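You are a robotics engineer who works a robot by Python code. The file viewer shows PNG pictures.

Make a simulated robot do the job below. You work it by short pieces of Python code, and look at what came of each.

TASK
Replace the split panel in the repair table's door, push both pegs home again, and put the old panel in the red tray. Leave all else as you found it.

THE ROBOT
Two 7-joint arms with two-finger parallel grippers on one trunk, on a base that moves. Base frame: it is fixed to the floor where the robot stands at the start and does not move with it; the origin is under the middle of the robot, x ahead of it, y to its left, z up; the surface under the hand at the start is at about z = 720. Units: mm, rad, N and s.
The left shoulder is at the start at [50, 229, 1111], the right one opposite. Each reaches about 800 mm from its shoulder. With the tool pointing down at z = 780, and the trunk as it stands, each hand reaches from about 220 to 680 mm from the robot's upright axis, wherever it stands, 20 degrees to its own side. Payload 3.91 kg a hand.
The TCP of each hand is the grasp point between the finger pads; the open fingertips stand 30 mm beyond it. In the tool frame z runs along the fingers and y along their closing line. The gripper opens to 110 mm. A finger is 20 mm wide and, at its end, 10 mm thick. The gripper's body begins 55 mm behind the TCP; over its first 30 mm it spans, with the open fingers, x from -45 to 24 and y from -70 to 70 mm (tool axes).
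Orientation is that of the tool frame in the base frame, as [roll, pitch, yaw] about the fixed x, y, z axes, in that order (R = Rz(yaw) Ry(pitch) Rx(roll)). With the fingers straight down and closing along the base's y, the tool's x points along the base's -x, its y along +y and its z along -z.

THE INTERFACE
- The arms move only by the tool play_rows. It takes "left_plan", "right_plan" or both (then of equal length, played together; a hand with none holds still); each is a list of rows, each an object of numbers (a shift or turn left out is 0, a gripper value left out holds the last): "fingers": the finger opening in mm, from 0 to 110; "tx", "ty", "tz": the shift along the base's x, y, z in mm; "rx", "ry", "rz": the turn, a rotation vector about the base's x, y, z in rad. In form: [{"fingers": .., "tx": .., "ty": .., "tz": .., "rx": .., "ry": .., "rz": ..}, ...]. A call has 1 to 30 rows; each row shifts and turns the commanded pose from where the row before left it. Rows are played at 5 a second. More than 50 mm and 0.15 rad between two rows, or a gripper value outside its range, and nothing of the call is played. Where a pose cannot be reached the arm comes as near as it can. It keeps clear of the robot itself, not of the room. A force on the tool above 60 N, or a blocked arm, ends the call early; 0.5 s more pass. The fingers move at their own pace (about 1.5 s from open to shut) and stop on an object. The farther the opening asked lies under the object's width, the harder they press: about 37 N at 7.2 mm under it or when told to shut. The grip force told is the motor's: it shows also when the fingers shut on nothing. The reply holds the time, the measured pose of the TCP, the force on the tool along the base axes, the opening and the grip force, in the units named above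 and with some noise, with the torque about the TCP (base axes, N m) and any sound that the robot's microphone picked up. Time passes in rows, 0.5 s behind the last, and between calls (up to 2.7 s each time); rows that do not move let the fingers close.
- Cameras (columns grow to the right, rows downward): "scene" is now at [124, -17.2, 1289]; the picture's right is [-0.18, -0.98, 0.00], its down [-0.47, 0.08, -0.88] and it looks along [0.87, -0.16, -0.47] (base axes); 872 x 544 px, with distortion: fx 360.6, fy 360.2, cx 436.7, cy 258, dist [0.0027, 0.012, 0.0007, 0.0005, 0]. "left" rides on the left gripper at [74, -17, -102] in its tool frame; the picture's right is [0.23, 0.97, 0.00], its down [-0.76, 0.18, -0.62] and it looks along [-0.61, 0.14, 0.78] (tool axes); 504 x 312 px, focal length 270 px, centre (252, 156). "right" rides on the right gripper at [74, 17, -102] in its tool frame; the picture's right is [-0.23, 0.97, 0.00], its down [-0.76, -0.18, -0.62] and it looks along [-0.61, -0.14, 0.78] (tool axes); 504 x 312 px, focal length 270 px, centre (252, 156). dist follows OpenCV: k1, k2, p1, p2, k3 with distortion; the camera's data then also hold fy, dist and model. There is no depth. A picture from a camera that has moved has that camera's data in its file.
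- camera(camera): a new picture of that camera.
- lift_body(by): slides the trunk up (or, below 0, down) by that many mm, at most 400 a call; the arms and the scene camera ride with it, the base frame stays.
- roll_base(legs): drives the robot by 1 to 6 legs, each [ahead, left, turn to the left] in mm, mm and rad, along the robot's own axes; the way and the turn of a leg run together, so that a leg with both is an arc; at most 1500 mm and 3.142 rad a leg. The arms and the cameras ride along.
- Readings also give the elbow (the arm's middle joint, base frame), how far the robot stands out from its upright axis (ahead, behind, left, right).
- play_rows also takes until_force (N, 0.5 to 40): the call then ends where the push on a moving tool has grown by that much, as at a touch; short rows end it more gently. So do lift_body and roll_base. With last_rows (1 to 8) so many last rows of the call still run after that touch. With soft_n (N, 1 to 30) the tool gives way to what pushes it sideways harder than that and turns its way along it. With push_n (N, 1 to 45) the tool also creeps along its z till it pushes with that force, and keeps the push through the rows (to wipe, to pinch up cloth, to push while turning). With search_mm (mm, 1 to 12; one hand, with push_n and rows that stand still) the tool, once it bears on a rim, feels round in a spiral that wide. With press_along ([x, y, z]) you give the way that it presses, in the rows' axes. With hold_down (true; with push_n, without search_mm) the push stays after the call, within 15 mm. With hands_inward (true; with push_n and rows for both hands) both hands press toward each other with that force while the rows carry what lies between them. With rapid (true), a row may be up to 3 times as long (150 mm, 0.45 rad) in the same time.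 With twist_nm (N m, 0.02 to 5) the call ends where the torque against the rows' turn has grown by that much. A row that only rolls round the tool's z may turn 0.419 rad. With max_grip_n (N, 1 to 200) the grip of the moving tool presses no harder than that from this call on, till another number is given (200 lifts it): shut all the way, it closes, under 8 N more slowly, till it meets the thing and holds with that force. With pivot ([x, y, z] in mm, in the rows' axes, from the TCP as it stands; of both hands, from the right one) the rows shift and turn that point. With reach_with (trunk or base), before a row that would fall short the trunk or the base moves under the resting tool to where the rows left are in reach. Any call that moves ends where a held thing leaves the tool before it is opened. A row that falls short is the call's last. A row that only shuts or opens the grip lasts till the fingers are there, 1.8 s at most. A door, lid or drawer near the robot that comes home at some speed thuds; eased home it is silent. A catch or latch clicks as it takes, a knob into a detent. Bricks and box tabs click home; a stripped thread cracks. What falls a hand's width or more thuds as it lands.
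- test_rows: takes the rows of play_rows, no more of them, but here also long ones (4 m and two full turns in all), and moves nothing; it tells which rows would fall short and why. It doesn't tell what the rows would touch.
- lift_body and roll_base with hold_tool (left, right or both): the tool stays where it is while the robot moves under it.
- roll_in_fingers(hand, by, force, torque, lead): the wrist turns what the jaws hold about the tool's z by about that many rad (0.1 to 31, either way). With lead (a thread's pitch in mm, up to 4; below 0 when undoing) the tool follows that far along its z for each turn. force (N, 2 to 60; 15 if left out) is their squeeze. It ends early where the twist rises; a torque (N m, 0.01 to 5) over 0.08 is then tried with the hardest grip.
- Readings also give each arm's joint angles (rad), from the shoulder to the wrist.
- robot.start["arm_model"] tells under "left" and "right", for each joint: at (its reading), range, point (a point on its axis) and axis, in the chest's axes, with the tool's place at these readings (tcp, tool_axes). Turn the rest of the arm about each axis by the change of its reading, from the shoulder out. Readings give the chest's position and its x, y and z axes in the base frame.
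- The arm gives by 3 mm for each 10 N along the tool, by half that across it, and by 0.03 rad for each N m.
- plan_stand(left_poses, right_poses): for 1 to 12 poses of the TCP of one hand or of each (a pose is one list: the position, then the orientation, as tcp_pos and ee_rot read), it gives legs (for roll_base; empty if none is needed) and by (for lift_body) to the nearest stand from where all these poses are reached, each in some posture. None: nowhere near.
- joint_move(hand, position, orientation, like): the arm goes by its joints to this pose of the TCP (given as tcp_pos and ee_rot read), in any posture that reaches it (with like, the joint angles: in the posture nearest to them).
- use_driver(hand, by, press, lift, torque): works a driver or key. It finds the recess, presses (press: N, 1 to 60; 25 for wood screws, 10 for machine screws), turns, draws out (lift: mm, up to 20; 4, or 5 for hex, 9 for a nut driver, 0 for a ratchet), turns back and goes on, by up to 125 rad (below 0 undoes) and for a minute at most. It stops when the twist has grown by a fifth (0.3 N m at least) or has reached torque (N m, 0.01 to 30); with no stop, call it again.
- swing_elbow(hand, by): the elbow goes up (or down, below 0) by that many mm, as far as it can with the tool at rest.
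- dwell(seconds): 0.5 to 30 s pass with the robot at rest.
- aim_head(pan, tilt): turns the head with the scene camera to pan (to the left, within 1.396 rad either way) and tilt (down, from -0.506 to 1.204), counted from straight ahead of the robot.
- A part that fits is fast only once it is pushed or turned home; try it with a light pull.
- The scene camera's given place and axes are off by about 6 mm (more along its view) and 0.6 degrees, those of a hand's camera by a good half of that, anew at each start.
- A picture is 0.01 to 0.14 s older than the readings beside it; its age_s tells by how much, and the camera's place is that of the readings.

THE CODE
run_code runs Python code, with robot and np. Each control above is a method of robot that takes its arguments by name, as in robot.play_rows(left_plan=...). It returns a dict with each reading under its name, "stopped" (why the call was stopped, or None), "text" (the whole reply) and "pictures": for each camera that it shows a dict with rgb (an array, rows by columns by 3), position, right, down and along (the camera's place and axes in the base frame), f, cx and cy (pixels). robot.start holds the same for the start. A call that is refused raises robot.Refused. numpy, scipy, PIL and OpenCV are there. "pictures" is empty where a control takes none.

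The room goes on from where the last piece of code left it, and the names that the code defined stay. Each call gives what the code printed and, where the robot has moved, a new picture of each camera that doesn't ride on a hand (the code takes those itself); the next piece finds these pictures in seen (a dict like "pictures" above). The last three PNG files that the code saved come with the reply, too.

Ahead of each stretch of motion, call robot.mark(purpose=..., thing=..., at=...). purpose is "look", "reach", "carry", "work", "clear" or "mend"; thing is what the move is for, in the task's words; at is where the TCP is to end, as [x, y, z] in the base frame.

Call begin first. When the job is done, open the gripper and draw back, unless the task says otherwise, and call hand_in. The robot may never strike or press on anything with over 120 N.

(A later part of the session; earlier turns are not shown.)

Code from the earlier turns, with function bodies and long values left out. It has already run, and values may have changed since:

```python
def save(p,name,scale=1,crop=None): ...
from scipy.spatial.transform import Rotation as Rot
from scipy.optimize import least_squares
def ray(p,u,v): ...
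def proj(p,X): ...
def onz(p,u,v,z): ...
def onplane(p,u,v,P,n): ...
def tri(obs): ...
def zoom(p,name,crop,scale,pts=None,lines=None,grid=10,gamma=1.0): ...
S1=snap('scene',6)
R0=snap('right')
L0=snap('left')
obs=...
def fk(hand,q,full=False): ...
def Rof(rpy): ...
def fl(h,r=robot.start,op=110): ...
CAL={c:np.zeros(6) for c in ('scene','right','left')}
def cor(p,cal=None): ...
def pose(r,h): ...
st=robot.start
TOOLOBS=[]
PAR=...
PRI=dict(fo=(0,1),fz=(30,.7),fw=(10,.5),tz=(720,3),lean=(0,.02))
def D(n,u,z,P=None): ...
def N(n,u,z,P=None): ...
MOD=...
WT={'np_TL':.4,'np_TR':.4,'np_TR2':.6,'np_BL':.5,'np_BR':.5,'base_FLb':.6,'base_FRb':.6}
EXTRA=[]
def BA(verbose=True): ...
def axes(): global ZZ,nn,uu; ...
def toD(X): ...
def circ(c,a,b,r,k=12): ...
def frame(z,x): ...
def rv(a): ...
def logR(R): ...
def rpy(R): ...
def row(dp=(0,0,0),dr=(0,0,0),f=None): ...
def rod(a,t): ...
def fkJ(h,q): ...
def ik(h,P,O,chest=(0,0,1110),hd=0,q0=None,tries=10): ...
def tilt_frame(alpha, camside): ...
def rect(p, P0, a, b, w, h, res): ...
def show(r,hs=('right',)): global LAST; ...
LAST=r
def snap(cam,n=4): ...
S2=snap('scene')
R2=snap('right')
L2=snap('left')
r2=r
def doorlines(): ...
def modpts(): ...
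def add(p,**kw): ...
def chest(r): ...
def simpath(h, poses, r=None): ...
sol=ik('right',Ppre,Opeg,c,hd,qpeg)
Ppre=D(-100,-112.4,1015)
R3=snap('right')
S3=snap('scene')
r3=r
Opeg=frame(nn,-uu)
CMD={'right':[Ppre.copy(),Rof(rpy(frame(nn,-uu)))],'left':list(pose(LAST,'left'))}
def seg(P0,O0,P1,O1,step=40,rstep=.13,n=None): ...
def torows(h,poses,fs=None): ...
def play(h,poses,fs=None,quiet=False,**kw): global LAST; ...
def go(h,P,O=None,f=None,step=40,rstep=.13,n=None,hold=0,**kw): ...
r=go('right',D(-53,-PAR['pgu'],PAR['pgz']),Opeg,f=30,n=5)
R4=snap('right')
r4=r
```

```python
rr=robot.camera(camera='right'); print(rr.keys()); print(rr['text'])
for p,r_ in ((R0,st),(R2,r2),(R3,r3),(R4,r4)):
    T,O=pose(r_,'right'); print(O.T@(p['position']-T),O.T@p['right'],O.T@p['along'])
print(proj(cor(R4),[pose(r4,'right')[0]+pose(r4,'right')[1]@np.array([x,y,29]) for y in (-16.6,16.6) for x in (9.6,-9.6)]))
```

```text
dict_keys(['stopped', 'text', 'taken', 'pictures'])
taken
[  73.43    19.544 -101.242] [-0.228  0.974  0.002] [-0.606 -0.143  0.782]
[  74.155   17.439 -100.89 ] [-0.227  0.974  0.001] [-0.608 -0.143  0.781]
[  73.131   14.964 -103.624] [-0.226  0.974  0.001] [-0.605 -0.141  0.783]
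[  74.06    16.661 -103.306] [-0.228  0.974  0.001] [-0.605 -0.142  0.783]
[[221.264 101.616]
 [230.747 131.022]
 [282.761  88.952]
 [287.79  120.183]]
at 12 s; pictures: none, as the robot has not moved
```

```python
C0={'right':np.array([74,17,-102.]),'left':np.array([74,-17,-102.])}
CB={h:np.mean([pose(r_,h)[1].T@np.array([p['right'],p['down'],p['along']]).T for p,r_ in l],0) for h,l in (('right',((R0,st),(R2,r2),(R3,r3),(R4,r4))),('left',((L0,st),(L2,r2))))}
for h in CB: CB[h]=Rot.from_matrix(CB[h]).as_matrix()
def fkT(r,h):
    p,o,_,_=fkJ(h,np.array(r[h+'_joint angles'])); A=np.array(r['chest axes']).T; return A@p+r['chest position'],A@o
for r_ in (st,r2,r3,r4):
    print([ (r_[h+'_tcp_pos'],(fkT(r_,h)[0]-r_[h+'_tcp_pos']).round(1)) for h in ('left','right')])
def fix(p,r,cmd=None):
    h=p['cam']; T,O=pose(r,h)
    if 'raw' not in p: p['raw']=(np.array(p['position']),np.array([p['right'],p['down'],p['along']]).T)
    Oc=p['raw'][1]@CB[h].T; O=Rot.from_matrix((O+Oc)/2).as_matrix()
    Ts=[T,p['raw'][0]-O@C0[h]]+([cmd] if cmd is not None else [])
    p['Ts']=Ts; p['T']=np.mean(Ts,0); p['O']=O; p['position']=p['T']+O@C0[h]; p['right'],p['down'],p['along']=(O@CB[h]).T
    return p
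fix(R0,st);fix(L0,st);fix(R2,r2);fix(L2,r2);fix(R3,r3,Ppre);fix(R4,r4,CMD['right'][0])
TOOLOBS=[(p,(p['T'],p['O']) if p['cam']!='scene' else ps,a,u,v) for p,ps,a,u,v in TOOLOBS]
for sx,sy,u,v in ((1,-1,216.8,102.6),(-1,-1,226.7,132),(1,1,277.5,90)): TOOLOBS.append((R4,(R4['T'],R4['O']),(sx,sy,30.2),u,v))
add(R4,pegR1=(256,105),pegR0=(255.2,90.5),out_R=(208.6,63.6),top_R=(229.4,127.6),outb_R=(213.3,49.8))
def BA(verbose=False):
    keys=list(PAR); cams=list(CAL); pics={}
    for k,o in obs.items():
        for p,_,_ in o: pics[id(p)]=p
    ids=list(pics); nk=len(keys)
    x0=np.r_[[PAR[k] for k in keys],np.concatenate([CAL[c] for c in cams]),np.concatenate([pics[i].get('dl',np.zeros(6)) for i in ids])].astype(float)
    cm={k:compile(v,'m','eval') for k,v in MOD.items()}
    def res(x,rep=False):
        P=dict(zip(keys,x)); cal={c:x[nk+6*i:nk+6*i+6] for i,c in enumerate(cams)}; dl=x[nk+18:].reshape(-1,6)
        env=dict(P); env['D']=lambda n,u,z:D(n,u,z,P); env['N']=lambda n,u,z:N(n,u,z,P); env['np']=np
        cache={}; c0={}
        def C_(p):
            if id(p) not in c0: c0[id(p)]=cor(p,cal)
            return c0[id(p)]
        for j,i in enumerate(ids):
            q=dict(C_(pics[i])); q['position']=q['position']+dl[j,:3]; Rr=rv(dl[j,3:])
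            for k in ('right','down','along'): q[k]=Rr@q[k]
            cache[i]=q
        out=[(dl/np.array([.8,.8,.8,.0012,.0012,.0012])).ravel()]
        for k,o in obs.items():
            if k not in MOD: continue
            X=eval(cm[k],env); es=[proj(cache[id(p)],X)-[u,v] for p,u,v in o]
            if rep: print(k,[(p['cam'][0],e.round(1).tolist()) for (p,_,_),e in zip(o,es)])
            out+= [e/0.5*WT.get(k,1) for e in es]
        for p,(T,O),(sx,sy,op),u,v in TOOLOBS:
            e=proj(C_(p),T+O@np.array([sx*P['fw'],sy*(op/2+P['fo']),P['fz']]))-[u,v]
            if rep: print('f',p['cam'],e.round(1))
            out.append(e/(1.8 if p['cam']=='scene' else .5))
        for c in cams: out.append(cal[c]/(np.array([4,4,9,.007,.007,.007])*(1 if c=='scene' else .6)))
        out.append([(P[k]-m)/s for k,(m,s) in PRI.items()])
        for f in EXTRA: out.append(np.atleast_1d(f(P,env)))
        return np.concatenate(out)
    sol=least_squares(res,x0,loss='soft_l1',f_scale=2,x_scale='jac',max_nfev=10)
    sd=np.sqrt(np.diag(np.linalg.pinv(sol.jac.T@sol.jac)))
    for i,k in enumerate(keys): PAR[k]=sol.x[i]
    for i,c in enumerate(cams): CAL[c]=sol.x[nk+6*i:nk+6*i+6]
    for j,i in enumerate(ids): pics[i]['dl']=sol.x[nk+18+6*j:nk+24+6*j]
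    if verbose: res(sol.x,True)
    print(' '.join(f'{k}={PAR[k]:.4f}({sd[i]:.3f})' if abs(PAR[k])<1 else f'{k}={PAR[k]:.1f}({sd[i]:.1f})' for i,k in enumerate(keys)))
    for c in cams: print(c,CAL[c][:3].round(1),np.degrees(CAL[c][3:]).round(2))
    axes()
import time; t0=time.time(); BA(True); print(time.time()-t0)
q=cor(R4); X=onplane(q,256,105,D(-PAR['pgl'],0,0),nn); print(toD(X),R4['O'].T@(X-R4['T']),R4['dl'],R3['dl'],toD(CMD['right'][0]),toD(R4['T']))
```

```text
[([484.8, 122.7, 1129.3], array([ 1.5,  0.6, -0.3])), ([362.1, -315.5, 1094.1], array([ 1.8,  1.5, -0.7]))]
[([552.5, 2.0, 1289.5], array([-0.8, -0.5,  0.1])), ([287.8, -367.7, 1255.2], array([ 0.2,  0.2, -1.6]))]
[([552.6, 2.1, 1289.5], array([-1. , -0.3, -1. ])), ([417.7, -208.5, 1014.1], array([ 0.3,  0.2, -0. ]))]
[([552.5, 2.1, 1289.7], array([-0.9, -0.3, -1.2])), ([462.1, -223.6, 1017.5], array([-1.3,  0.7, -0.9]))]
scr_FL [('s', [0.3, -0.1]), ('r', [-0.1, -0.1]), ('l', [0.3, -0.6]), ('s', [-0.1, -0.2]), ('r', [-0.1, -0.4])]
scr_FR [('s', [0.2, 0.1]), ('r', [0.0, 0.4]), ('s', [-0.1, 0.0]), ('r', [0.2, 0.4])]
scr_BR [('s', [0.1, 0.2]), ('r', [0.0, 0.2]), ('s', [0.0, -0.2]), ('r', [-0.0, -0.0])]
bolt_L [('s', [0.2, -0.0]), ('r', [0.0, 0.4]), ('l', [0.3, -0.3]), ('s', [0.4, 0.3]), ('r', [0.2, 0.1])]
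bolt_R [('s', [0.1, 0.2]), ('r', [0.1, 0.2]), ('s', [0.1, 0.1]), ('r', [0.1, 0.2])]
base_FL [('s', [-0.3, 0.6]), ('r', [0.2, -0.0]), ('l', [-1.2, 1.1]), ('s', [-0.2, -0.3])]
base_FR [('s', [0.1, 0.1]), ('r', [0.3, -0.7]), ('s', [-0.3, 0.3])]
rack_L [('s', [-0.0, -0.2]), ('r', [-0.2, -0.1]), ('s', [-0.3, 0.1]), ('r', [-0.1, -0.1])]
rack_R [('s', [0.1, 0.0]), ('r', [0.1, 0.2]), ('s', [-0.0, -0.1]), ('r', [-0.1, -0.2])]
np_TL [('s', [1.1, -0.2]), ('r', [-1.2, -1.3]), ('r', [-0.8, -0.4])]
np_TR [('s', [0.3, 0.3]), ('r', [-0.4, -1.6]), ('r', [-0.3, -1.4])]
np_TR2 [('s', [-0.4, -1.2]), ('r', [-0.1, 1.9])]
np_BL [('s', [-0.7, -0.1]), ('r', [0.4, 0.6]), ('s', [0.2, 0.1]), ('r', [-0.4, -0.1])]
np_BR [('s', [0.1, -0.1]), ('r', [0.3, -0.3]), ('r', [-0.0, 0.2])]
in_TL [('s', [-0.9, -0.4]), ('l', [1.8, -1.1]), ('s', [-0.4, 0.0])]
top_L [('s', [0.1, 0.1]), ('l', [-0.8, 0.4])]
in_BL [('s', [-0.2, -0.6]), ('l', [-0.1, 0.4])]
in_BR [('s', [0.0, 0.2]), ('r', [-0.7, -0.6])]
scr_BL [('l', [0.0, 0.2]), ('l', [0.3, -0.2])]
base_FLb [('s', [-0.1, 0.2])]
base_FRb [('s', [0.2, -0.1]), ('r', [-0.3, 0.5])]
in_TR [('s', [-0.0, -0.1]), ('s', [-0.0, -0.0]), ('r', [-0.6, -0.2])]
top_R [('s', [-0.1, -0.1]), ('s', [-0.4, 0.1]), ('r', [0.4, 0.1]), ('r', [0.6, 0.7])]
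out_L [('s', [0.1, -0.3]), ('s', [0.4, 0.3]), ('l', [0.2, 0.1])]
out_R [('s', [0.7, 0.2]), ('s', [0.0, 0.1]), ('l', [-0.2, 0.1]), ('r', [0.6, 0.1]), ('r', [-0.1, -0.3])]
hole1 [('s', [-0.1, 0.0]), ('s', [0.2, 0.0])]
hole2 [('s', [-0.2, -0.1]), ('s', [0.2, -0.1])]
pegL0 [('s', [0.2, -0.0]), ('l', [-0.6, 0.4])]
pegL1 [('s', [-0.1, 0.3]), ('s', [-0.1, 0.0]), ('l', [0.1, -0.5])]
pegR0 [('s', [-0.3, -0.1]), ('l', [0.1, 0.4]), ('r', [-0.2, 0.5]), ('r', [0.1, 0.4])]
pegR1 [('s', [-0.1, 0.1]), ('s', [0.7, 0.5]), ('r', [0.1, -0.5]), ('r', [-0.4, -0.8])]
outb_L [('s', [0.4, -0.3]), ('l', [-0.0, -0.0])]
outb_R [('s', [-0.7, -0.8]), ('l', [0.3, -0.3]), ('r', [-0.4, -0.1]), ('r', [-0.1, 0.1])]
topb_R [('l', [-0.1, -0.3])]
topb_L [('l', [-0.1, 0.1])]
f right [ 0.1 -0.1]
f right [0.  0.2]
f right [-0.  -0.3]
f right [ 0.1 -0.5]
f left [0.1 0.1]
f left [ 0.  -0.1]
f left [-0.2  0.2]
f left [ 0.2 -0.1]
f scene [-0.1  0.4]
f scene [-0.7  0.3]
f scene [0.4 0.2]
f scene [-0.1  0.1]
f scene [ 0. -0.]
f scene [-0.4 -0. ]
f scene [ 1.2 -0.3]
f scene [ 1.  -0.3]
f right [0.  0.1]
f right [-0.   0.1]
f right [-0.1  0.4]
dx=551.9(0.7) dy=-137.6(0.5) psi=-0.3619(0.002) scn=-42.9(0.9) scn2=67.5(1.1) scu=155.1(0.4) scz=737.6(1.6) bn=-32.4(0.9) bu=110.3(0.4) bz=761.3(1.5) pn=-57.6(0.9) pu=170.8(0.6) pz=734.9(1.6) iw=89.7(0.2) zb=788.1(1.3) zt=992.7(0.6) top=1037.2(0.5) ow=134.8(0.3) px=435.7(1.8) py=-468.4(2.0) ppsi=-0.3646(0.004) rn=-27.2(2.0) ru=79.9(0.5) rz=732.9(2.3) pw=100.4(1.0) pzb=733.2(3.5) pzt=957.3(2.8) ch=4.6(1.6) lean=0.0216(0.010) fo=1.1(0.2) fz=29.9(0.5) fw=9.5(0.1) tz=718.7(1.9) ro=-0.2876(1.313) th=24.0(0.4) pgu=112.3(0.3) pgz=1014.7(0.5) pgl=17.0(0.4) hn=-176.9(3.0) hu=-302.2(2.9) hd=22.8(0.5) hz=738.3(6.2)
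scene [ -2.7   2.7 -13.3] [ 0.06 -0.11  0.39]
right [0.5 0.3 4.2] [-0.23  0.35 -0.52]
left [ 0.2 -0.7  6. ] [-0.19  0.09  0.25]
4.239123106002808
[ -16.971 -112.187 1014.482] [-0.16   2.999 37.339] [-0.223  0.272  0.147 -0.    -0.     0.   ] [ 0.461 -0.031 -0.048 -0.    -0.    -0.   ] [ -54.59  -112.73  1017.502] [ -54.298 -112.408 1017.611]
at 12 s; pictures: none, as the robot has not moved
```

```python
Opeg=frame(nn,-uu); Odown=frame(-ZZ,-uu)
PG_R=D(-32.8,-112.4,1014.6)
ps=seg(*CMD['right'],PG_R,Opeg,n=3)
r=play('right',ps+[ps[-1]]*3,[26,22,20,0,0,0])
def hsnap(h,n=3): return fix(snap(h,n),LAST,CMD[h][0].copy())
R5=hsnap('right'); r5=r
print([toD(t).round(1) for t in R5['Ts']])
zoom(cor(R5),'a.png',(170,30,330,180),8,lines=doorlines()+fl('right',r,r['right_opening']+2),gamma=.8)
```

```text
t 13.5 stopped None
  right D [ -32.6 -113.2 1016.3] F [-0.1 -0.   0.4] M [0.02 0.02 0.02] op 11.9 g 36.6 q [0.616, 0.635, -1.36, 1.941, -0.862, -1.274, 0.096] elb [109.1, -390.4, 1058.0]
  > left_mean force: [0.31, 0.03, 0.29]
  > right_mean force: [0.06, 0.39, 0.09]
  > right joints allow a turn about the tool's z of: [3.491, -3.84]
   off cmd [ 0.2 -0.8  1.7] [0.001 0.004 0.001] chest [54.0, 52.2, 1268.6]
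[array([ -32.6, -113.2, 1016.3]), array([ -33.1, -111.6, 1016.2]), array([ -32.8, -112.4, 1014.6])]
at 14 s; pictures: scene, a.png
```

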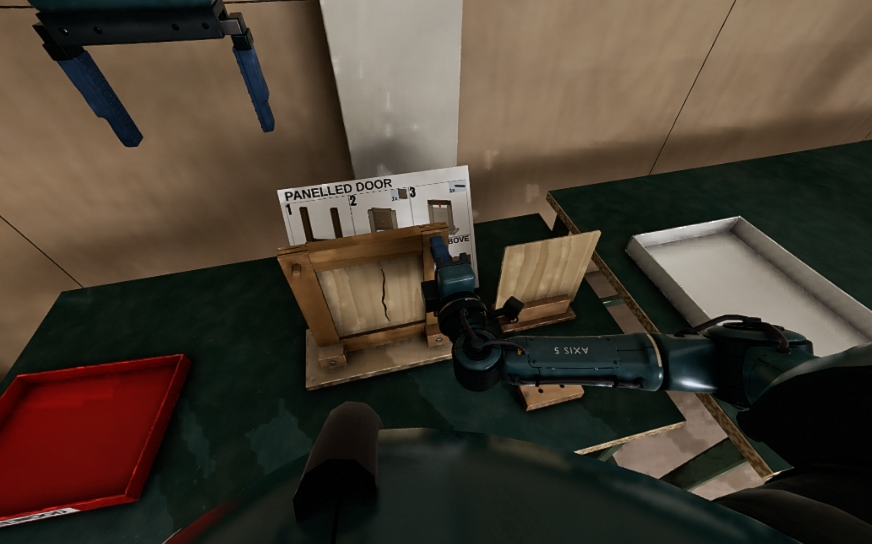

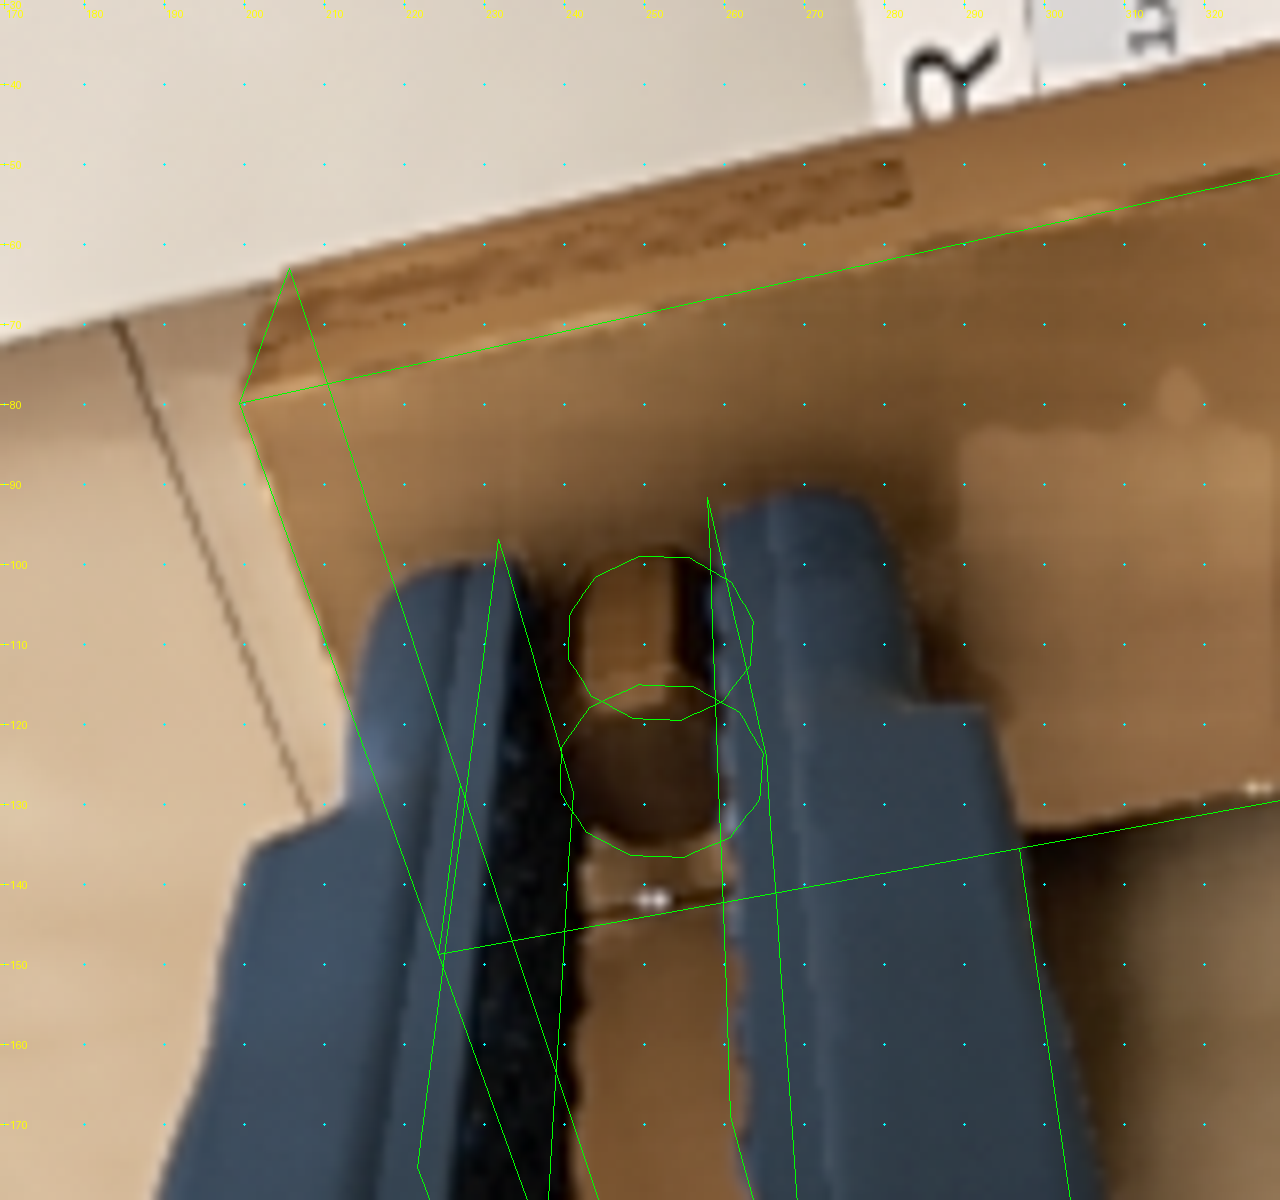

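```python
robot.mark(purpose='work',thing='the right peg',at=(PG_R-nn*55).tolist())
r=play('right',[(PG_R-nn*d,Opeg) for d in (2,5,9,14,20,27,35,45,55)])
R6=hsnap('right'); r6=r; S6=snap('scene')
print([toD(t).round(1) for t in R6['Ts']])
zoom(cor(R6),'a.png',(190,20,320,150),9,gamma=.8)
zoom(cor(S6),'b.png',(405,210,500,310),10,gamma=.7)
```

```text
t 15.7 stopped None
  right D [ -88.  -115.4 1014.8] F [-0.4 -0.3  0.1] M [-0.   -0.02 -0.01] op 11.9 g 36.6 q [0.532, 0.682, -1.412, 2.08, -0.949, -1.381, 0.073] elb [84.0, -394.1, 1053.9]
  > right joints allow a turn about the tool's z of: [3.316, -3.84]
   off cmd [-0.2 -3.   0.2] [0.001 0.006 0.001] chest [53.9, 52.2, 1269.1]
[array([ -88. , -115.4, 1014.8]), array([ -88.2, -113.8, 1015. ]), array([ -87.8, -112.4, 1014.6])]
at 16 s; pictures: scene, a.png, b.png
```

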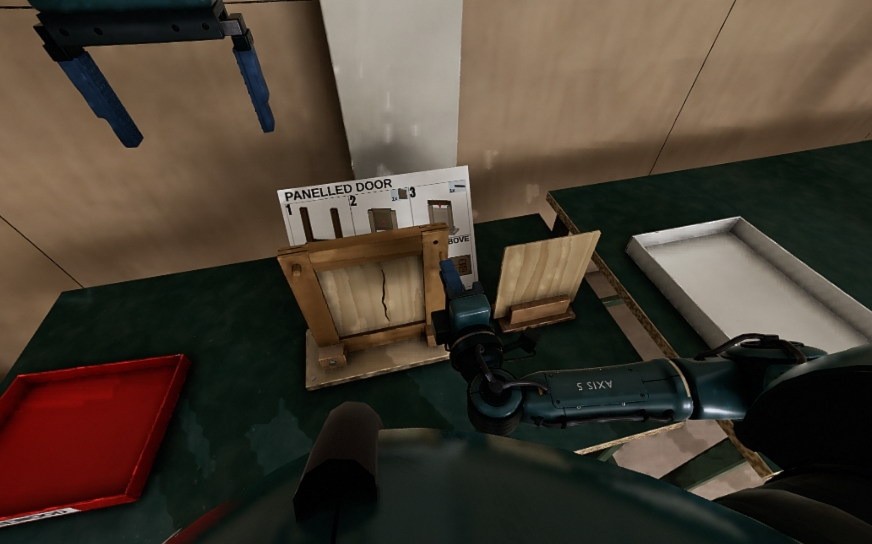

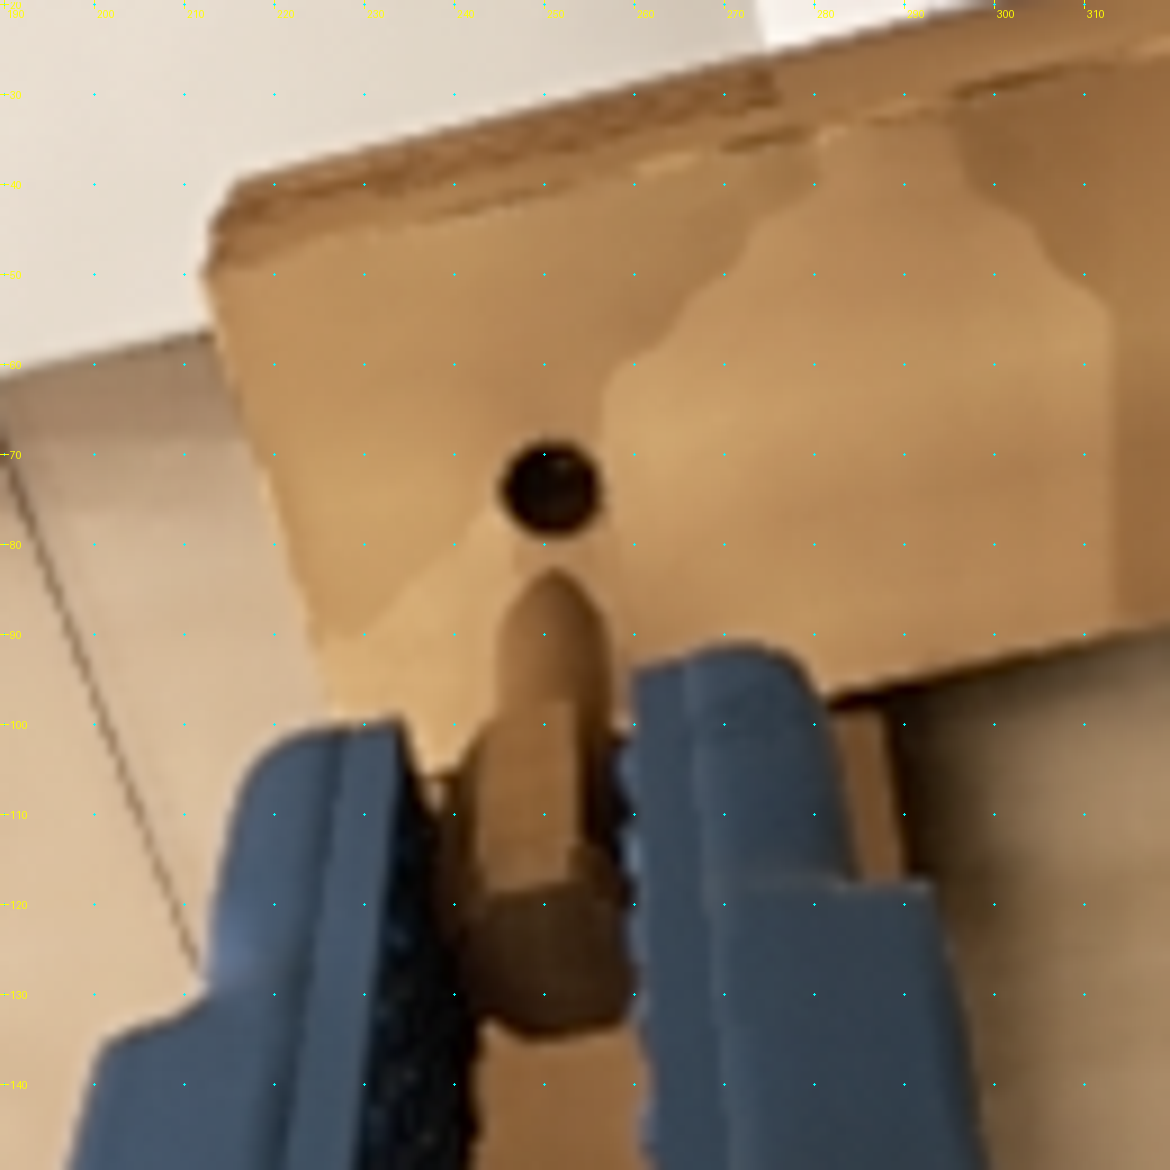

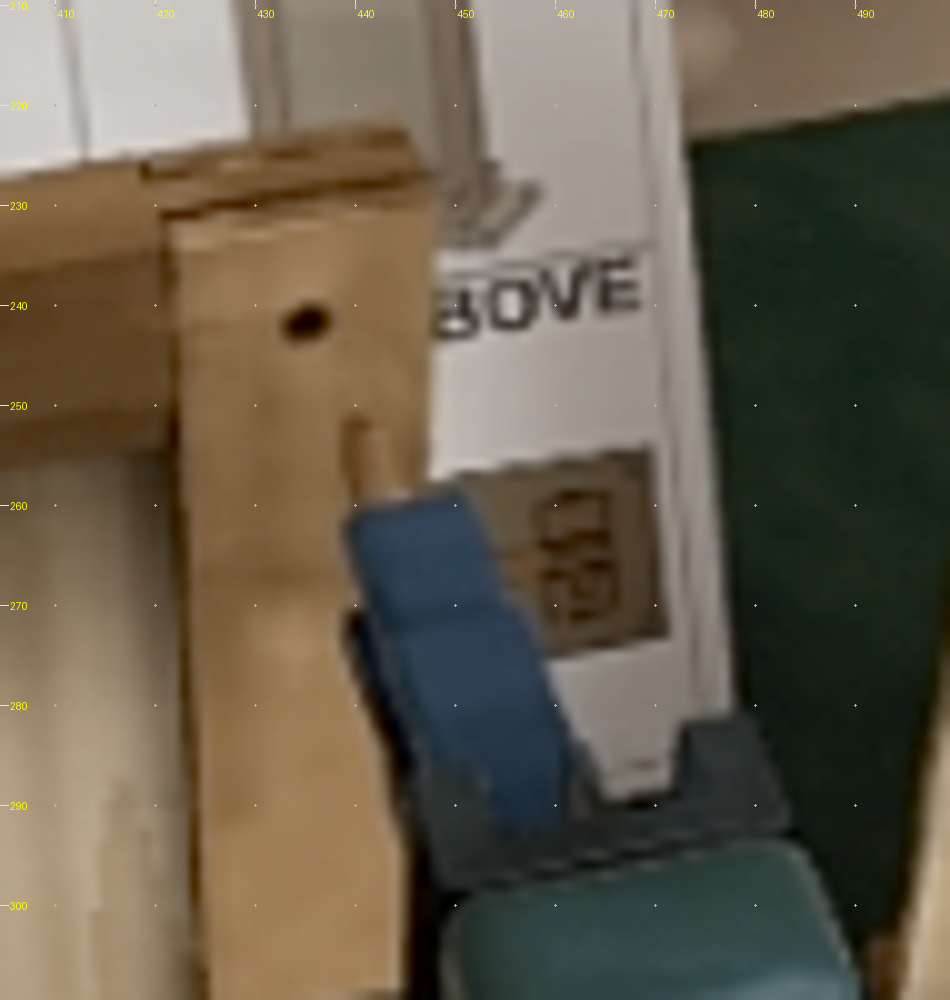

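```python
add(R6,pegR0=(250.7,73.6),out_R=(212,49.6),outb_R=(216,39.5)); add(S6,pegR0=(435.2,241.7),out_R=(448.2,229.4),outb_R=(445,221),top_R=(421.5,233.8))
def curve(pts,Os,step=40,rstep=.13,ease=True,n=None,ts=None):
    # Bezier through control points pts; orientation slerped through Os
    from scipy.spatial.transform import Slerp
    from math import comb
    pts=np.array(pts,float); m=len(pts)-1; t=np.linspace(0,1,400)
    Pp=sum(comb(m,i)*(t**i*(1-t)**(m-i))[:,None]*pts[i] for i in range(m+1))
    Rr=Slerp(ts or np.linspace(0,1,len(Os)),Rot.from_matrix(np.array(Os)))(t)
    ds=np.maximum(np.linalg.norm(np.diff(Pp,axis=0),axis=1)/step,(Rr[1:]*Rr[:-1].inv()).magnitude()/rstep); s=np.r_[0,np.cumsum(ds)]
    k=int(np.ceil(s[-1])); w=np.ones(k)
    if ease: w=np.r_[.35,.7,np.ones(max(0,k-2)),.7,.35]
    cs=np.cumsum(w)/w.sum()*s[-1]; idx=[min(399,int(np.searchsorted(s,c-1e-9))) for c in cs]; idx[-1]=399
    return [(Pp[i],Rr[i].as_matrix()) for i in idx]
def test(h,ps): 
    t=robot.test_rows(**{h+'_plan':torows(h,ps)})['text']; print(len(ps),'rows:',t); return 'would fall short' not in t
def intool(p,u,v,axis=1,val=0):
    q=cor(p); X=onplane(q,u,v,p['T']+p['O'][:,axis]*val,p['O'][:,axis]); return p['O'].T@(X-p['T'])
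print('tip',intool(R6,251.1,85,0,0), R6['O'].T@(tri([(cor(R6),251.1,85),(cor(S6),440.5,252)])[0]-R6['T']))
P0=CMD['right'][0]; P1=D(-179,-323,828)
ps=curve([P0,P0-nn*60-uu*30,P1+ZZ*90,P1],[Opeg,Odown,Odown],ts=[0,.9,1])
robot.mark(purpose='carry',thing='the right peg',at=D(-179,-323,785).tolist())
if test('right',ps):
    r=play('right',ps); R7=hsnap('right'); r7=r; S7=snap('scene')
    print([toD(t).round(1) for t in R7['Ts']])
    zoom(cor(R7),'a.png',(180,20,340,180),7,gamma=.8,pts=modpts())
    zoom(cor(S7),'b.png',(500,330,620,430),9,gamma=.7)
```

```text
tip [ 0.     0.087 65.071] [ 1.41   0.261 62.311]
15 rows: every row is in reach
t 19.0 stopped None
  right D [-179.3 -323.7  824.4] F [ 0.3 -0.2  0. ] M [ 0.02 -0.    0.01] op 11.9 g 37.2 q [0.639, 1.133, -1.288, 1.826, 1.033, -1.126, -0.799] elb [18.0, -469.9, 1155.7]
  > right joints allow a turn about the tool's z of: [4.887, -2.269]
   off cmd [-0.3 -0.7 -3.6] [ 0.001 -0.002  0.001] chest [54.1, 52.2, 1269.1]
[array([-179.3, -323.7,  824.4]), array([-179.6, -322.3,  824.9]), array([-179., -323.,  828.])]
at 19 s; pictures: scene, a.png, b.png
```

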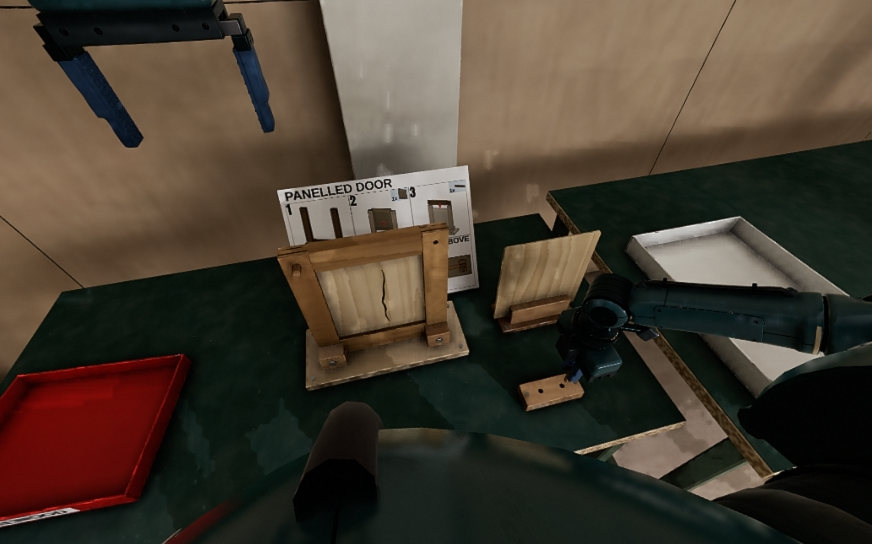

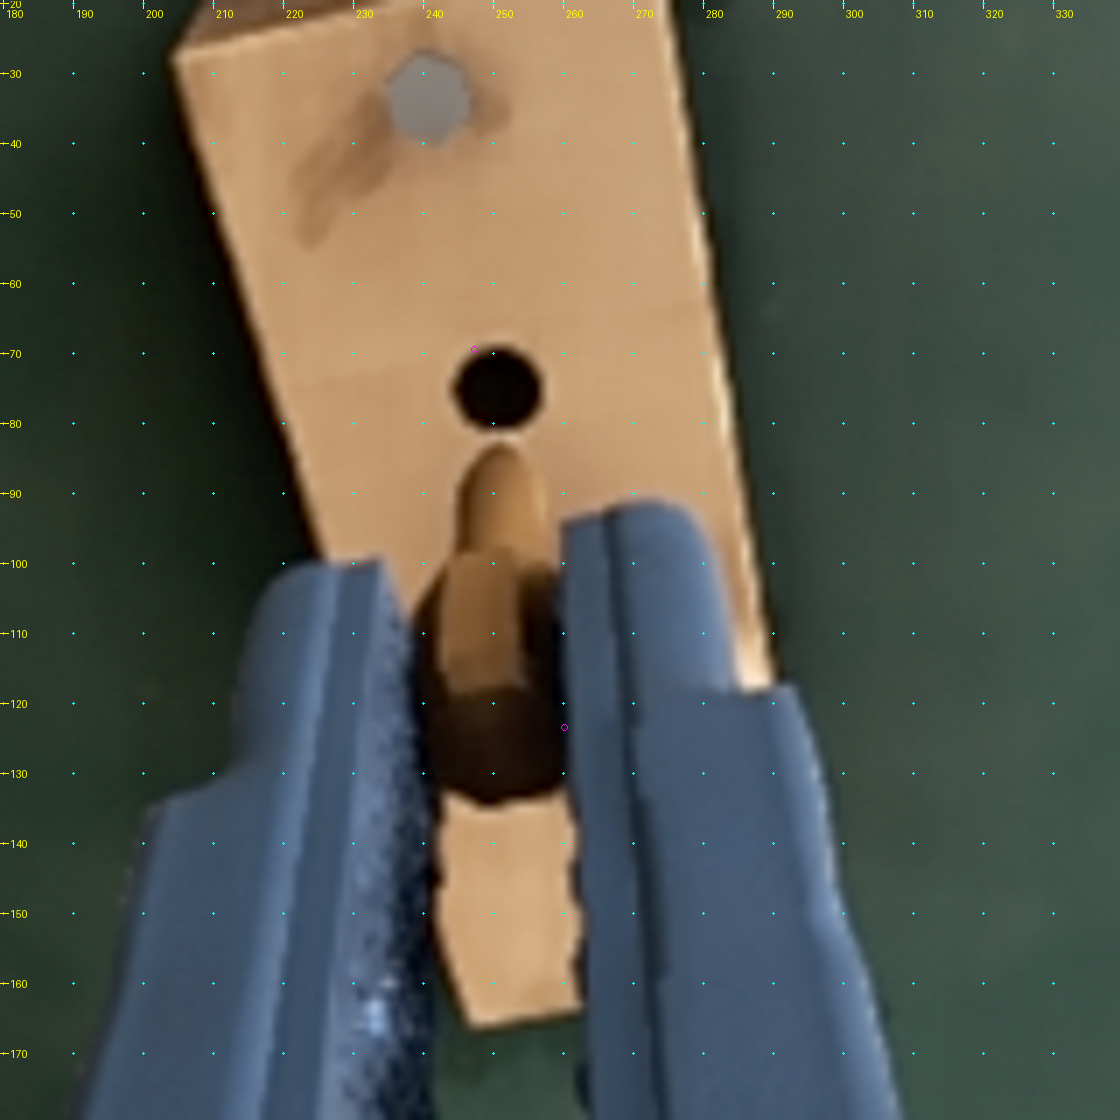

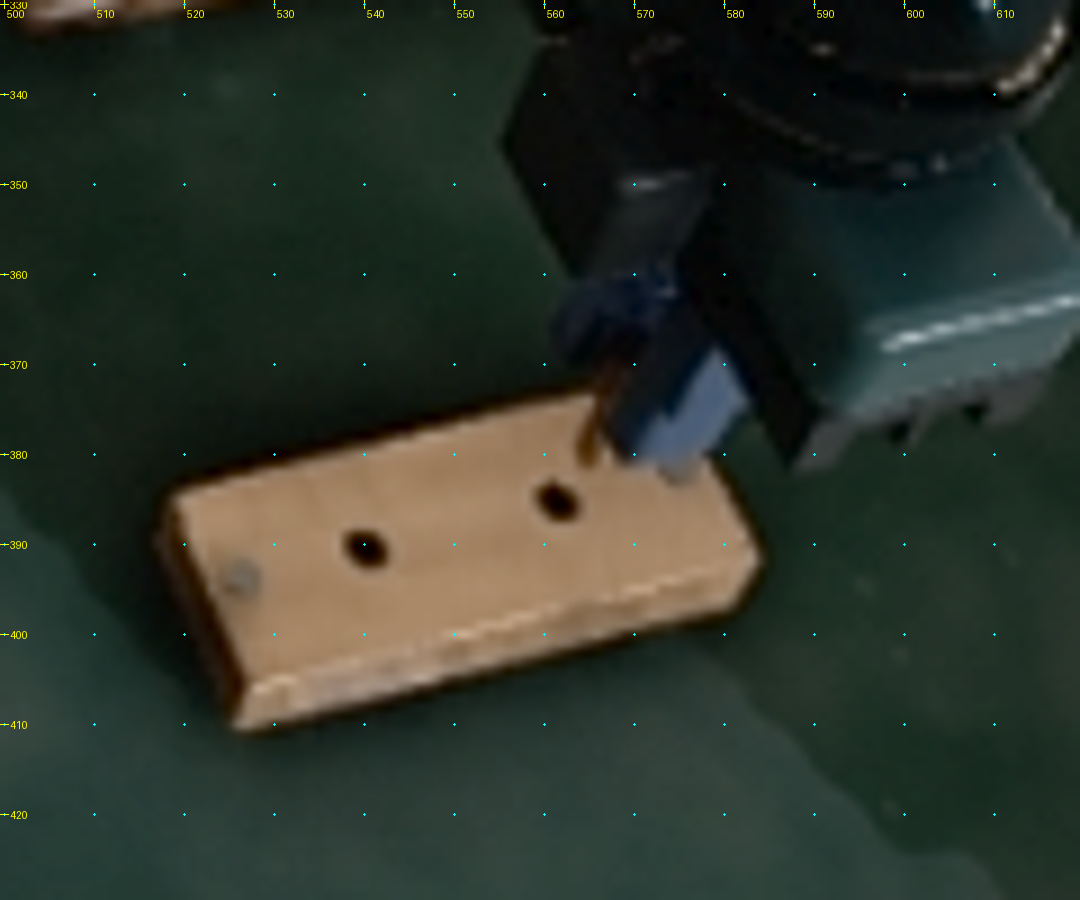

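```python
def fix(p,r,cmd=None):
    h=p['cam']; T,O=pose(r,h)
    if 'raw' not in p: p['raw']=(np.array(p['position']),np.array([p['right'],p['down'],p['along']]).T)
    Oc=p['raw'][1]@CB[h].T; O=Rot.from_matrix((O+Oc)/2).as_matrix()
    Ts=[T,p['raw'][0]-O@C0[h]]
    p['Ts']=Ts+[fkT(r,h)[0]]+([cmd] if cmd is not None else []); p['T']=np.mean(Ts,0); p['O']=O; p['position']=p['T']+O@C0[h]; p['right'],p['down'],p['along']=(O@CB[h]).T
    return p
for p,r_ in ((R3,r3),(R4,r4),(R5,r5),(R6,r6),(R7,r7)): fix(p,r_); print([toD(t).round(1) for t in p['Ts']])
TOOLOBS=[(p,(p['T'],p['O']) if p['cam']!='scene' else ps,a,u,v) for p,ps,a,u,v in TOOLOBS]
PAR.update(bs=52); MOD.update(bscrR='D(hn,hu-bs,hz+1)',bscrL='D(hn,hu+bs,hz+1)')
add(R7,hole2=(250.6,75.0),bscrR=(240.7,33.4)); add(S7,hole2=(561.4,385.2),hole1=(540.2,390.5),bscrL=(526.3,393.9)); add(S1,bscrL=(590.5,374),bscrR=(660.2,381)); add(S2,bscrL=(526.3,393.8),bscrR=(574.8,381.7))
add(R5,out_R=(199.3,79.2),outb_R=(205.7,62.8))
BA()
for p in (R3,R4,R5,R6,R7): print((np.array([nn,uu,ZZ])@p['dl'][:3]).round(1))
X=onz(cor(R7),250.6,75,PAR['hz']); print(toD(X),R7['O'].T@(X-R7['T']))
print(proj(cor(S7),R7['T']+R7['O']@np.array([0.5,0,63])))
```

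```text
[array([-100.4, -113.8, 1014.1]), array([-102. , -113. , 1016.1]), array([-100.2, -113.4, 1014.1])]
[array([ -53.5, -112.2, 1017.5]), array([ -54.8, -112.3, 1017.8]), array([ -55. , -112. , 1016.6])]
[array([ -32.6, -113.2, 1016.3]), array([ -33.1, -111.6, 1016.2]), array([ -33.7, -111.9, 1015. ])]
[array([ -88. , -115.4, 1014.8]), array([ -88.2, -113.8, 1015. ]), array([ -88.2, -115. , 1013.5])]
[array([-179.3, -323.7,  824.4]), array([-179.6, -322.3,  824.9]), array([-179.9, -323.9,  825. ])]
dx=551.9(0.6) dy=-137.7(0.4) psi=-0.3619(0.002) scn=-43.0(0.8) scn2=67.4(1.1) scu=155.1(0.4) scz=737.9(1.4) bn=-32.5(0.8) bu=110.2(0.4) bz=761.6(1.4) pn=-57.7(0.9) pu=170.7(0.5) pz=735.2(1.5) iw=89.7(0.2) zb=788.3(1.2) zt=992.7(0.5) top=1037.2(0.4) ow=134.8(0.3) px=435.7(1.7) py=-468.3(1.9) ppsi=-0.3645(0.004) rn=-27.2(2.0) ru=79.9(0.5) rz=733.2(2.2) pw=100.4(1.0) pzb=733.5(3.4) pzt=957.5(2.7) ch=4.6(1.6) lean=0.0216(0.010) fo=1.1(0.2) fz=29.9(0.5) fw=9.5(0.1) tz=719.0(1.8) ro=-0.2875(1.312) th=23.8(0.3) pgu=112.4(0.2) pgz=1014.9(0.4) pgl=17.1(0.4) hn=-179.0(0.9) hu=-300.0(0.6) hd=22.7(0.3) hz=742.8(1.3) bs=51.0(0.3)
scene [ -2.7   2.7 -13.3] [ 0.08 -0.11  0.39]
right [0.5 0.3 4.1] [-0.23  0.35 -0.52]
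left [ 0.2 -0.7  6. ] [-0.18  0.08  0.25]
[ 0.6  0.3 -0. ]
[-0.2  0.1  0.2]
[ 0.   0.2 -0.4]
[-0.4 -0.   0.3]
[ 0.  -0.2  0.1]
[-179.048 -322.656  742.763] [-0.098 -0.375 81.889]
[564.349 380.959]
at 19 s; pictures: none, as the robot has not moved
```

```python
P0=CMD['right'][0].copy()
ps=[(P0+nn*0.3-ZZ*d,Odown) for d in (5,10,15,20,24,28,31,34,36,38,40,42,44,46)]
r=play('right',ps,until_force=5)
R8=hsnap('right'); r8=r; print([toD(t).round(1) for t in R8['Ts']])
zoom(cor(R8),'a.png',(180,20,340,180),7,gamma=.8,pts=modpts())
```

```text
t 22.3 stopped stopped in row 14 (right hand): the force on the tool changed by as much as was asked; the commanded pose now lies on the row's line, as far along as the tool got
  right D [-179.9 -323.6  788. ] F [-0.7  0.4  1.5] M [-0.   -0.04 -0.01] op 11.9 g 36.6 q [0.623, 1.068, -1.346, 1.716, 1.0, -1.044, -0.806] elb [28.1, -460.4, 1136.3]
  > right joints allow a turn about the tool's z of: [4.887, -2.269]
  > stopped in row 14 (right hand): the force on the tool changed by as much as was asked; the commanded pose now lies on the row's line, as far along as the tool got
   off cmd [-1.1 -0.7  6. ] [ 0.001 -0.002  0.001] chest [54.0, 52.3, 1268.8]
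[array([-179.9, -323.6,  788. ]), array([-181.6, -322.3,  787.6]), array([-180.6, -323.1,  786.5]), array([-179.9, -323.6,  788. ])]
at 22 s; pictures: scene, a.png
```

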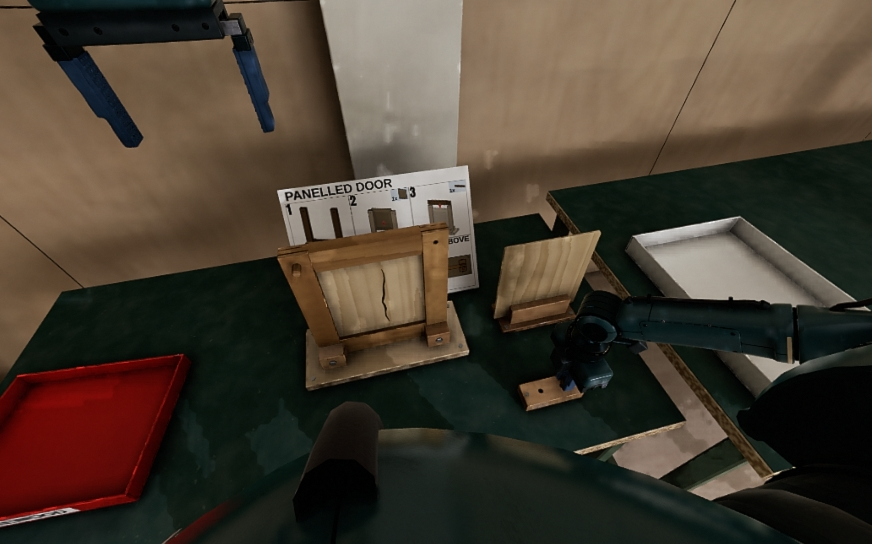

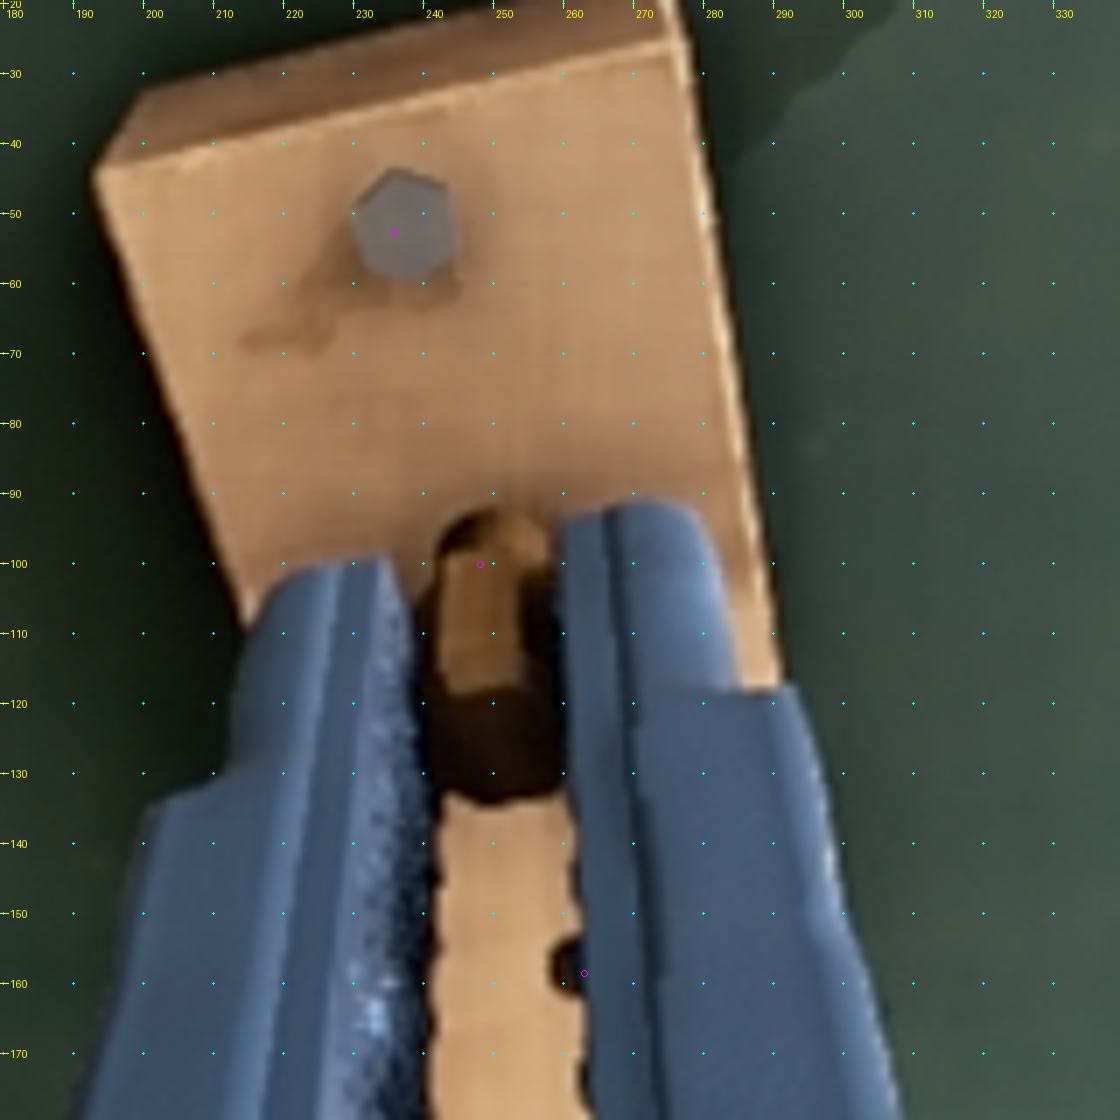

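```python
BLK2=R8['T'].copy()
CMD['right']=[D(-178.7,-323,788.5),Odown]
P0=CMD['right'][0].copy()
robot.mark(purpose='clear',thing='the right peg',at=(P0+ZZ*35).tolist())
r=play('right',[(P0,Odown),(P0+ZZ*10,Odown),(P0+ZZ*35,Odown)],28)
R9=hsnap('right'); r9=r
zoom(cor(R9),'a.png',(180,20,340,180),7,gamma=.8,pts=modpts())
P0=CMD['right'][0].copy(); P1=D(-56,112.4,1014.3)
ps=curve([P0,P0+ZZ*120,P1-nn*110,P1],[Odown,Opeg,Opeg],ts=[0,.85,1],step=45)
robot.mark(purpose='reach',thing='the left peg',at=D(-33,112.4,1015).tolist())
if test('right',ps):
    r=play('right',ps); R10=hsnap('right'); r10=r
    print([toD(t).round(1) for t in R10['Ts']])
    zoom(cor(R10),'b.png',(170,30,330,180),8,lines=doorlines(),gamma=.8)
```

```text
t 23.5 stopped None
  right D [-179.6 -324.   821.3] F [ 0.7 -0.7 -0.2] M [-0.01 -0.   -0.01] op 27.7 g 0.1 q [0.654, 1.131, -1.318, 1.819, 1.03, -1.108, -0.791] elb [19.0, -468.3, 1153.6]
  > right joints allow a turn about the tool's z of: [4.887, -2.269]
   off cmd [-0.9 -1.  -2.2] [ 0.001 -0.004  0.001] chest [53.9, 52.3, 1268.9]
16 rows: every row is in reach
t 27.2 stopped None
  right D [ -57.5  111.8 1011.4] F [-0.5 -1.3  0.4] M [ 0.02 -0.   -0.02] op 27.7 g 0.1 q [0.728, -0.054, -1.555, 1.44, -0.85, -1.522, 0.047] elb [227.4, -214.9, 1041.2]
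  > right joints allow a turn about the tool's z of: [2.618, -3.84]
   off cmd [-1.5 -0.6 -2.9] [ 0.    -0.007  0.001] chest [54.0, 52.2, 1269.0]
[array([ -57.5,  111.8, 1011.4]), array([ -58.8,  112.1, 1012.2]), array([ -56.9,  110.6, 1010.8]), array([ -56. ,  112.4, 1014.3])]
at 27 s; pictures: scene, a.png, b.png
```

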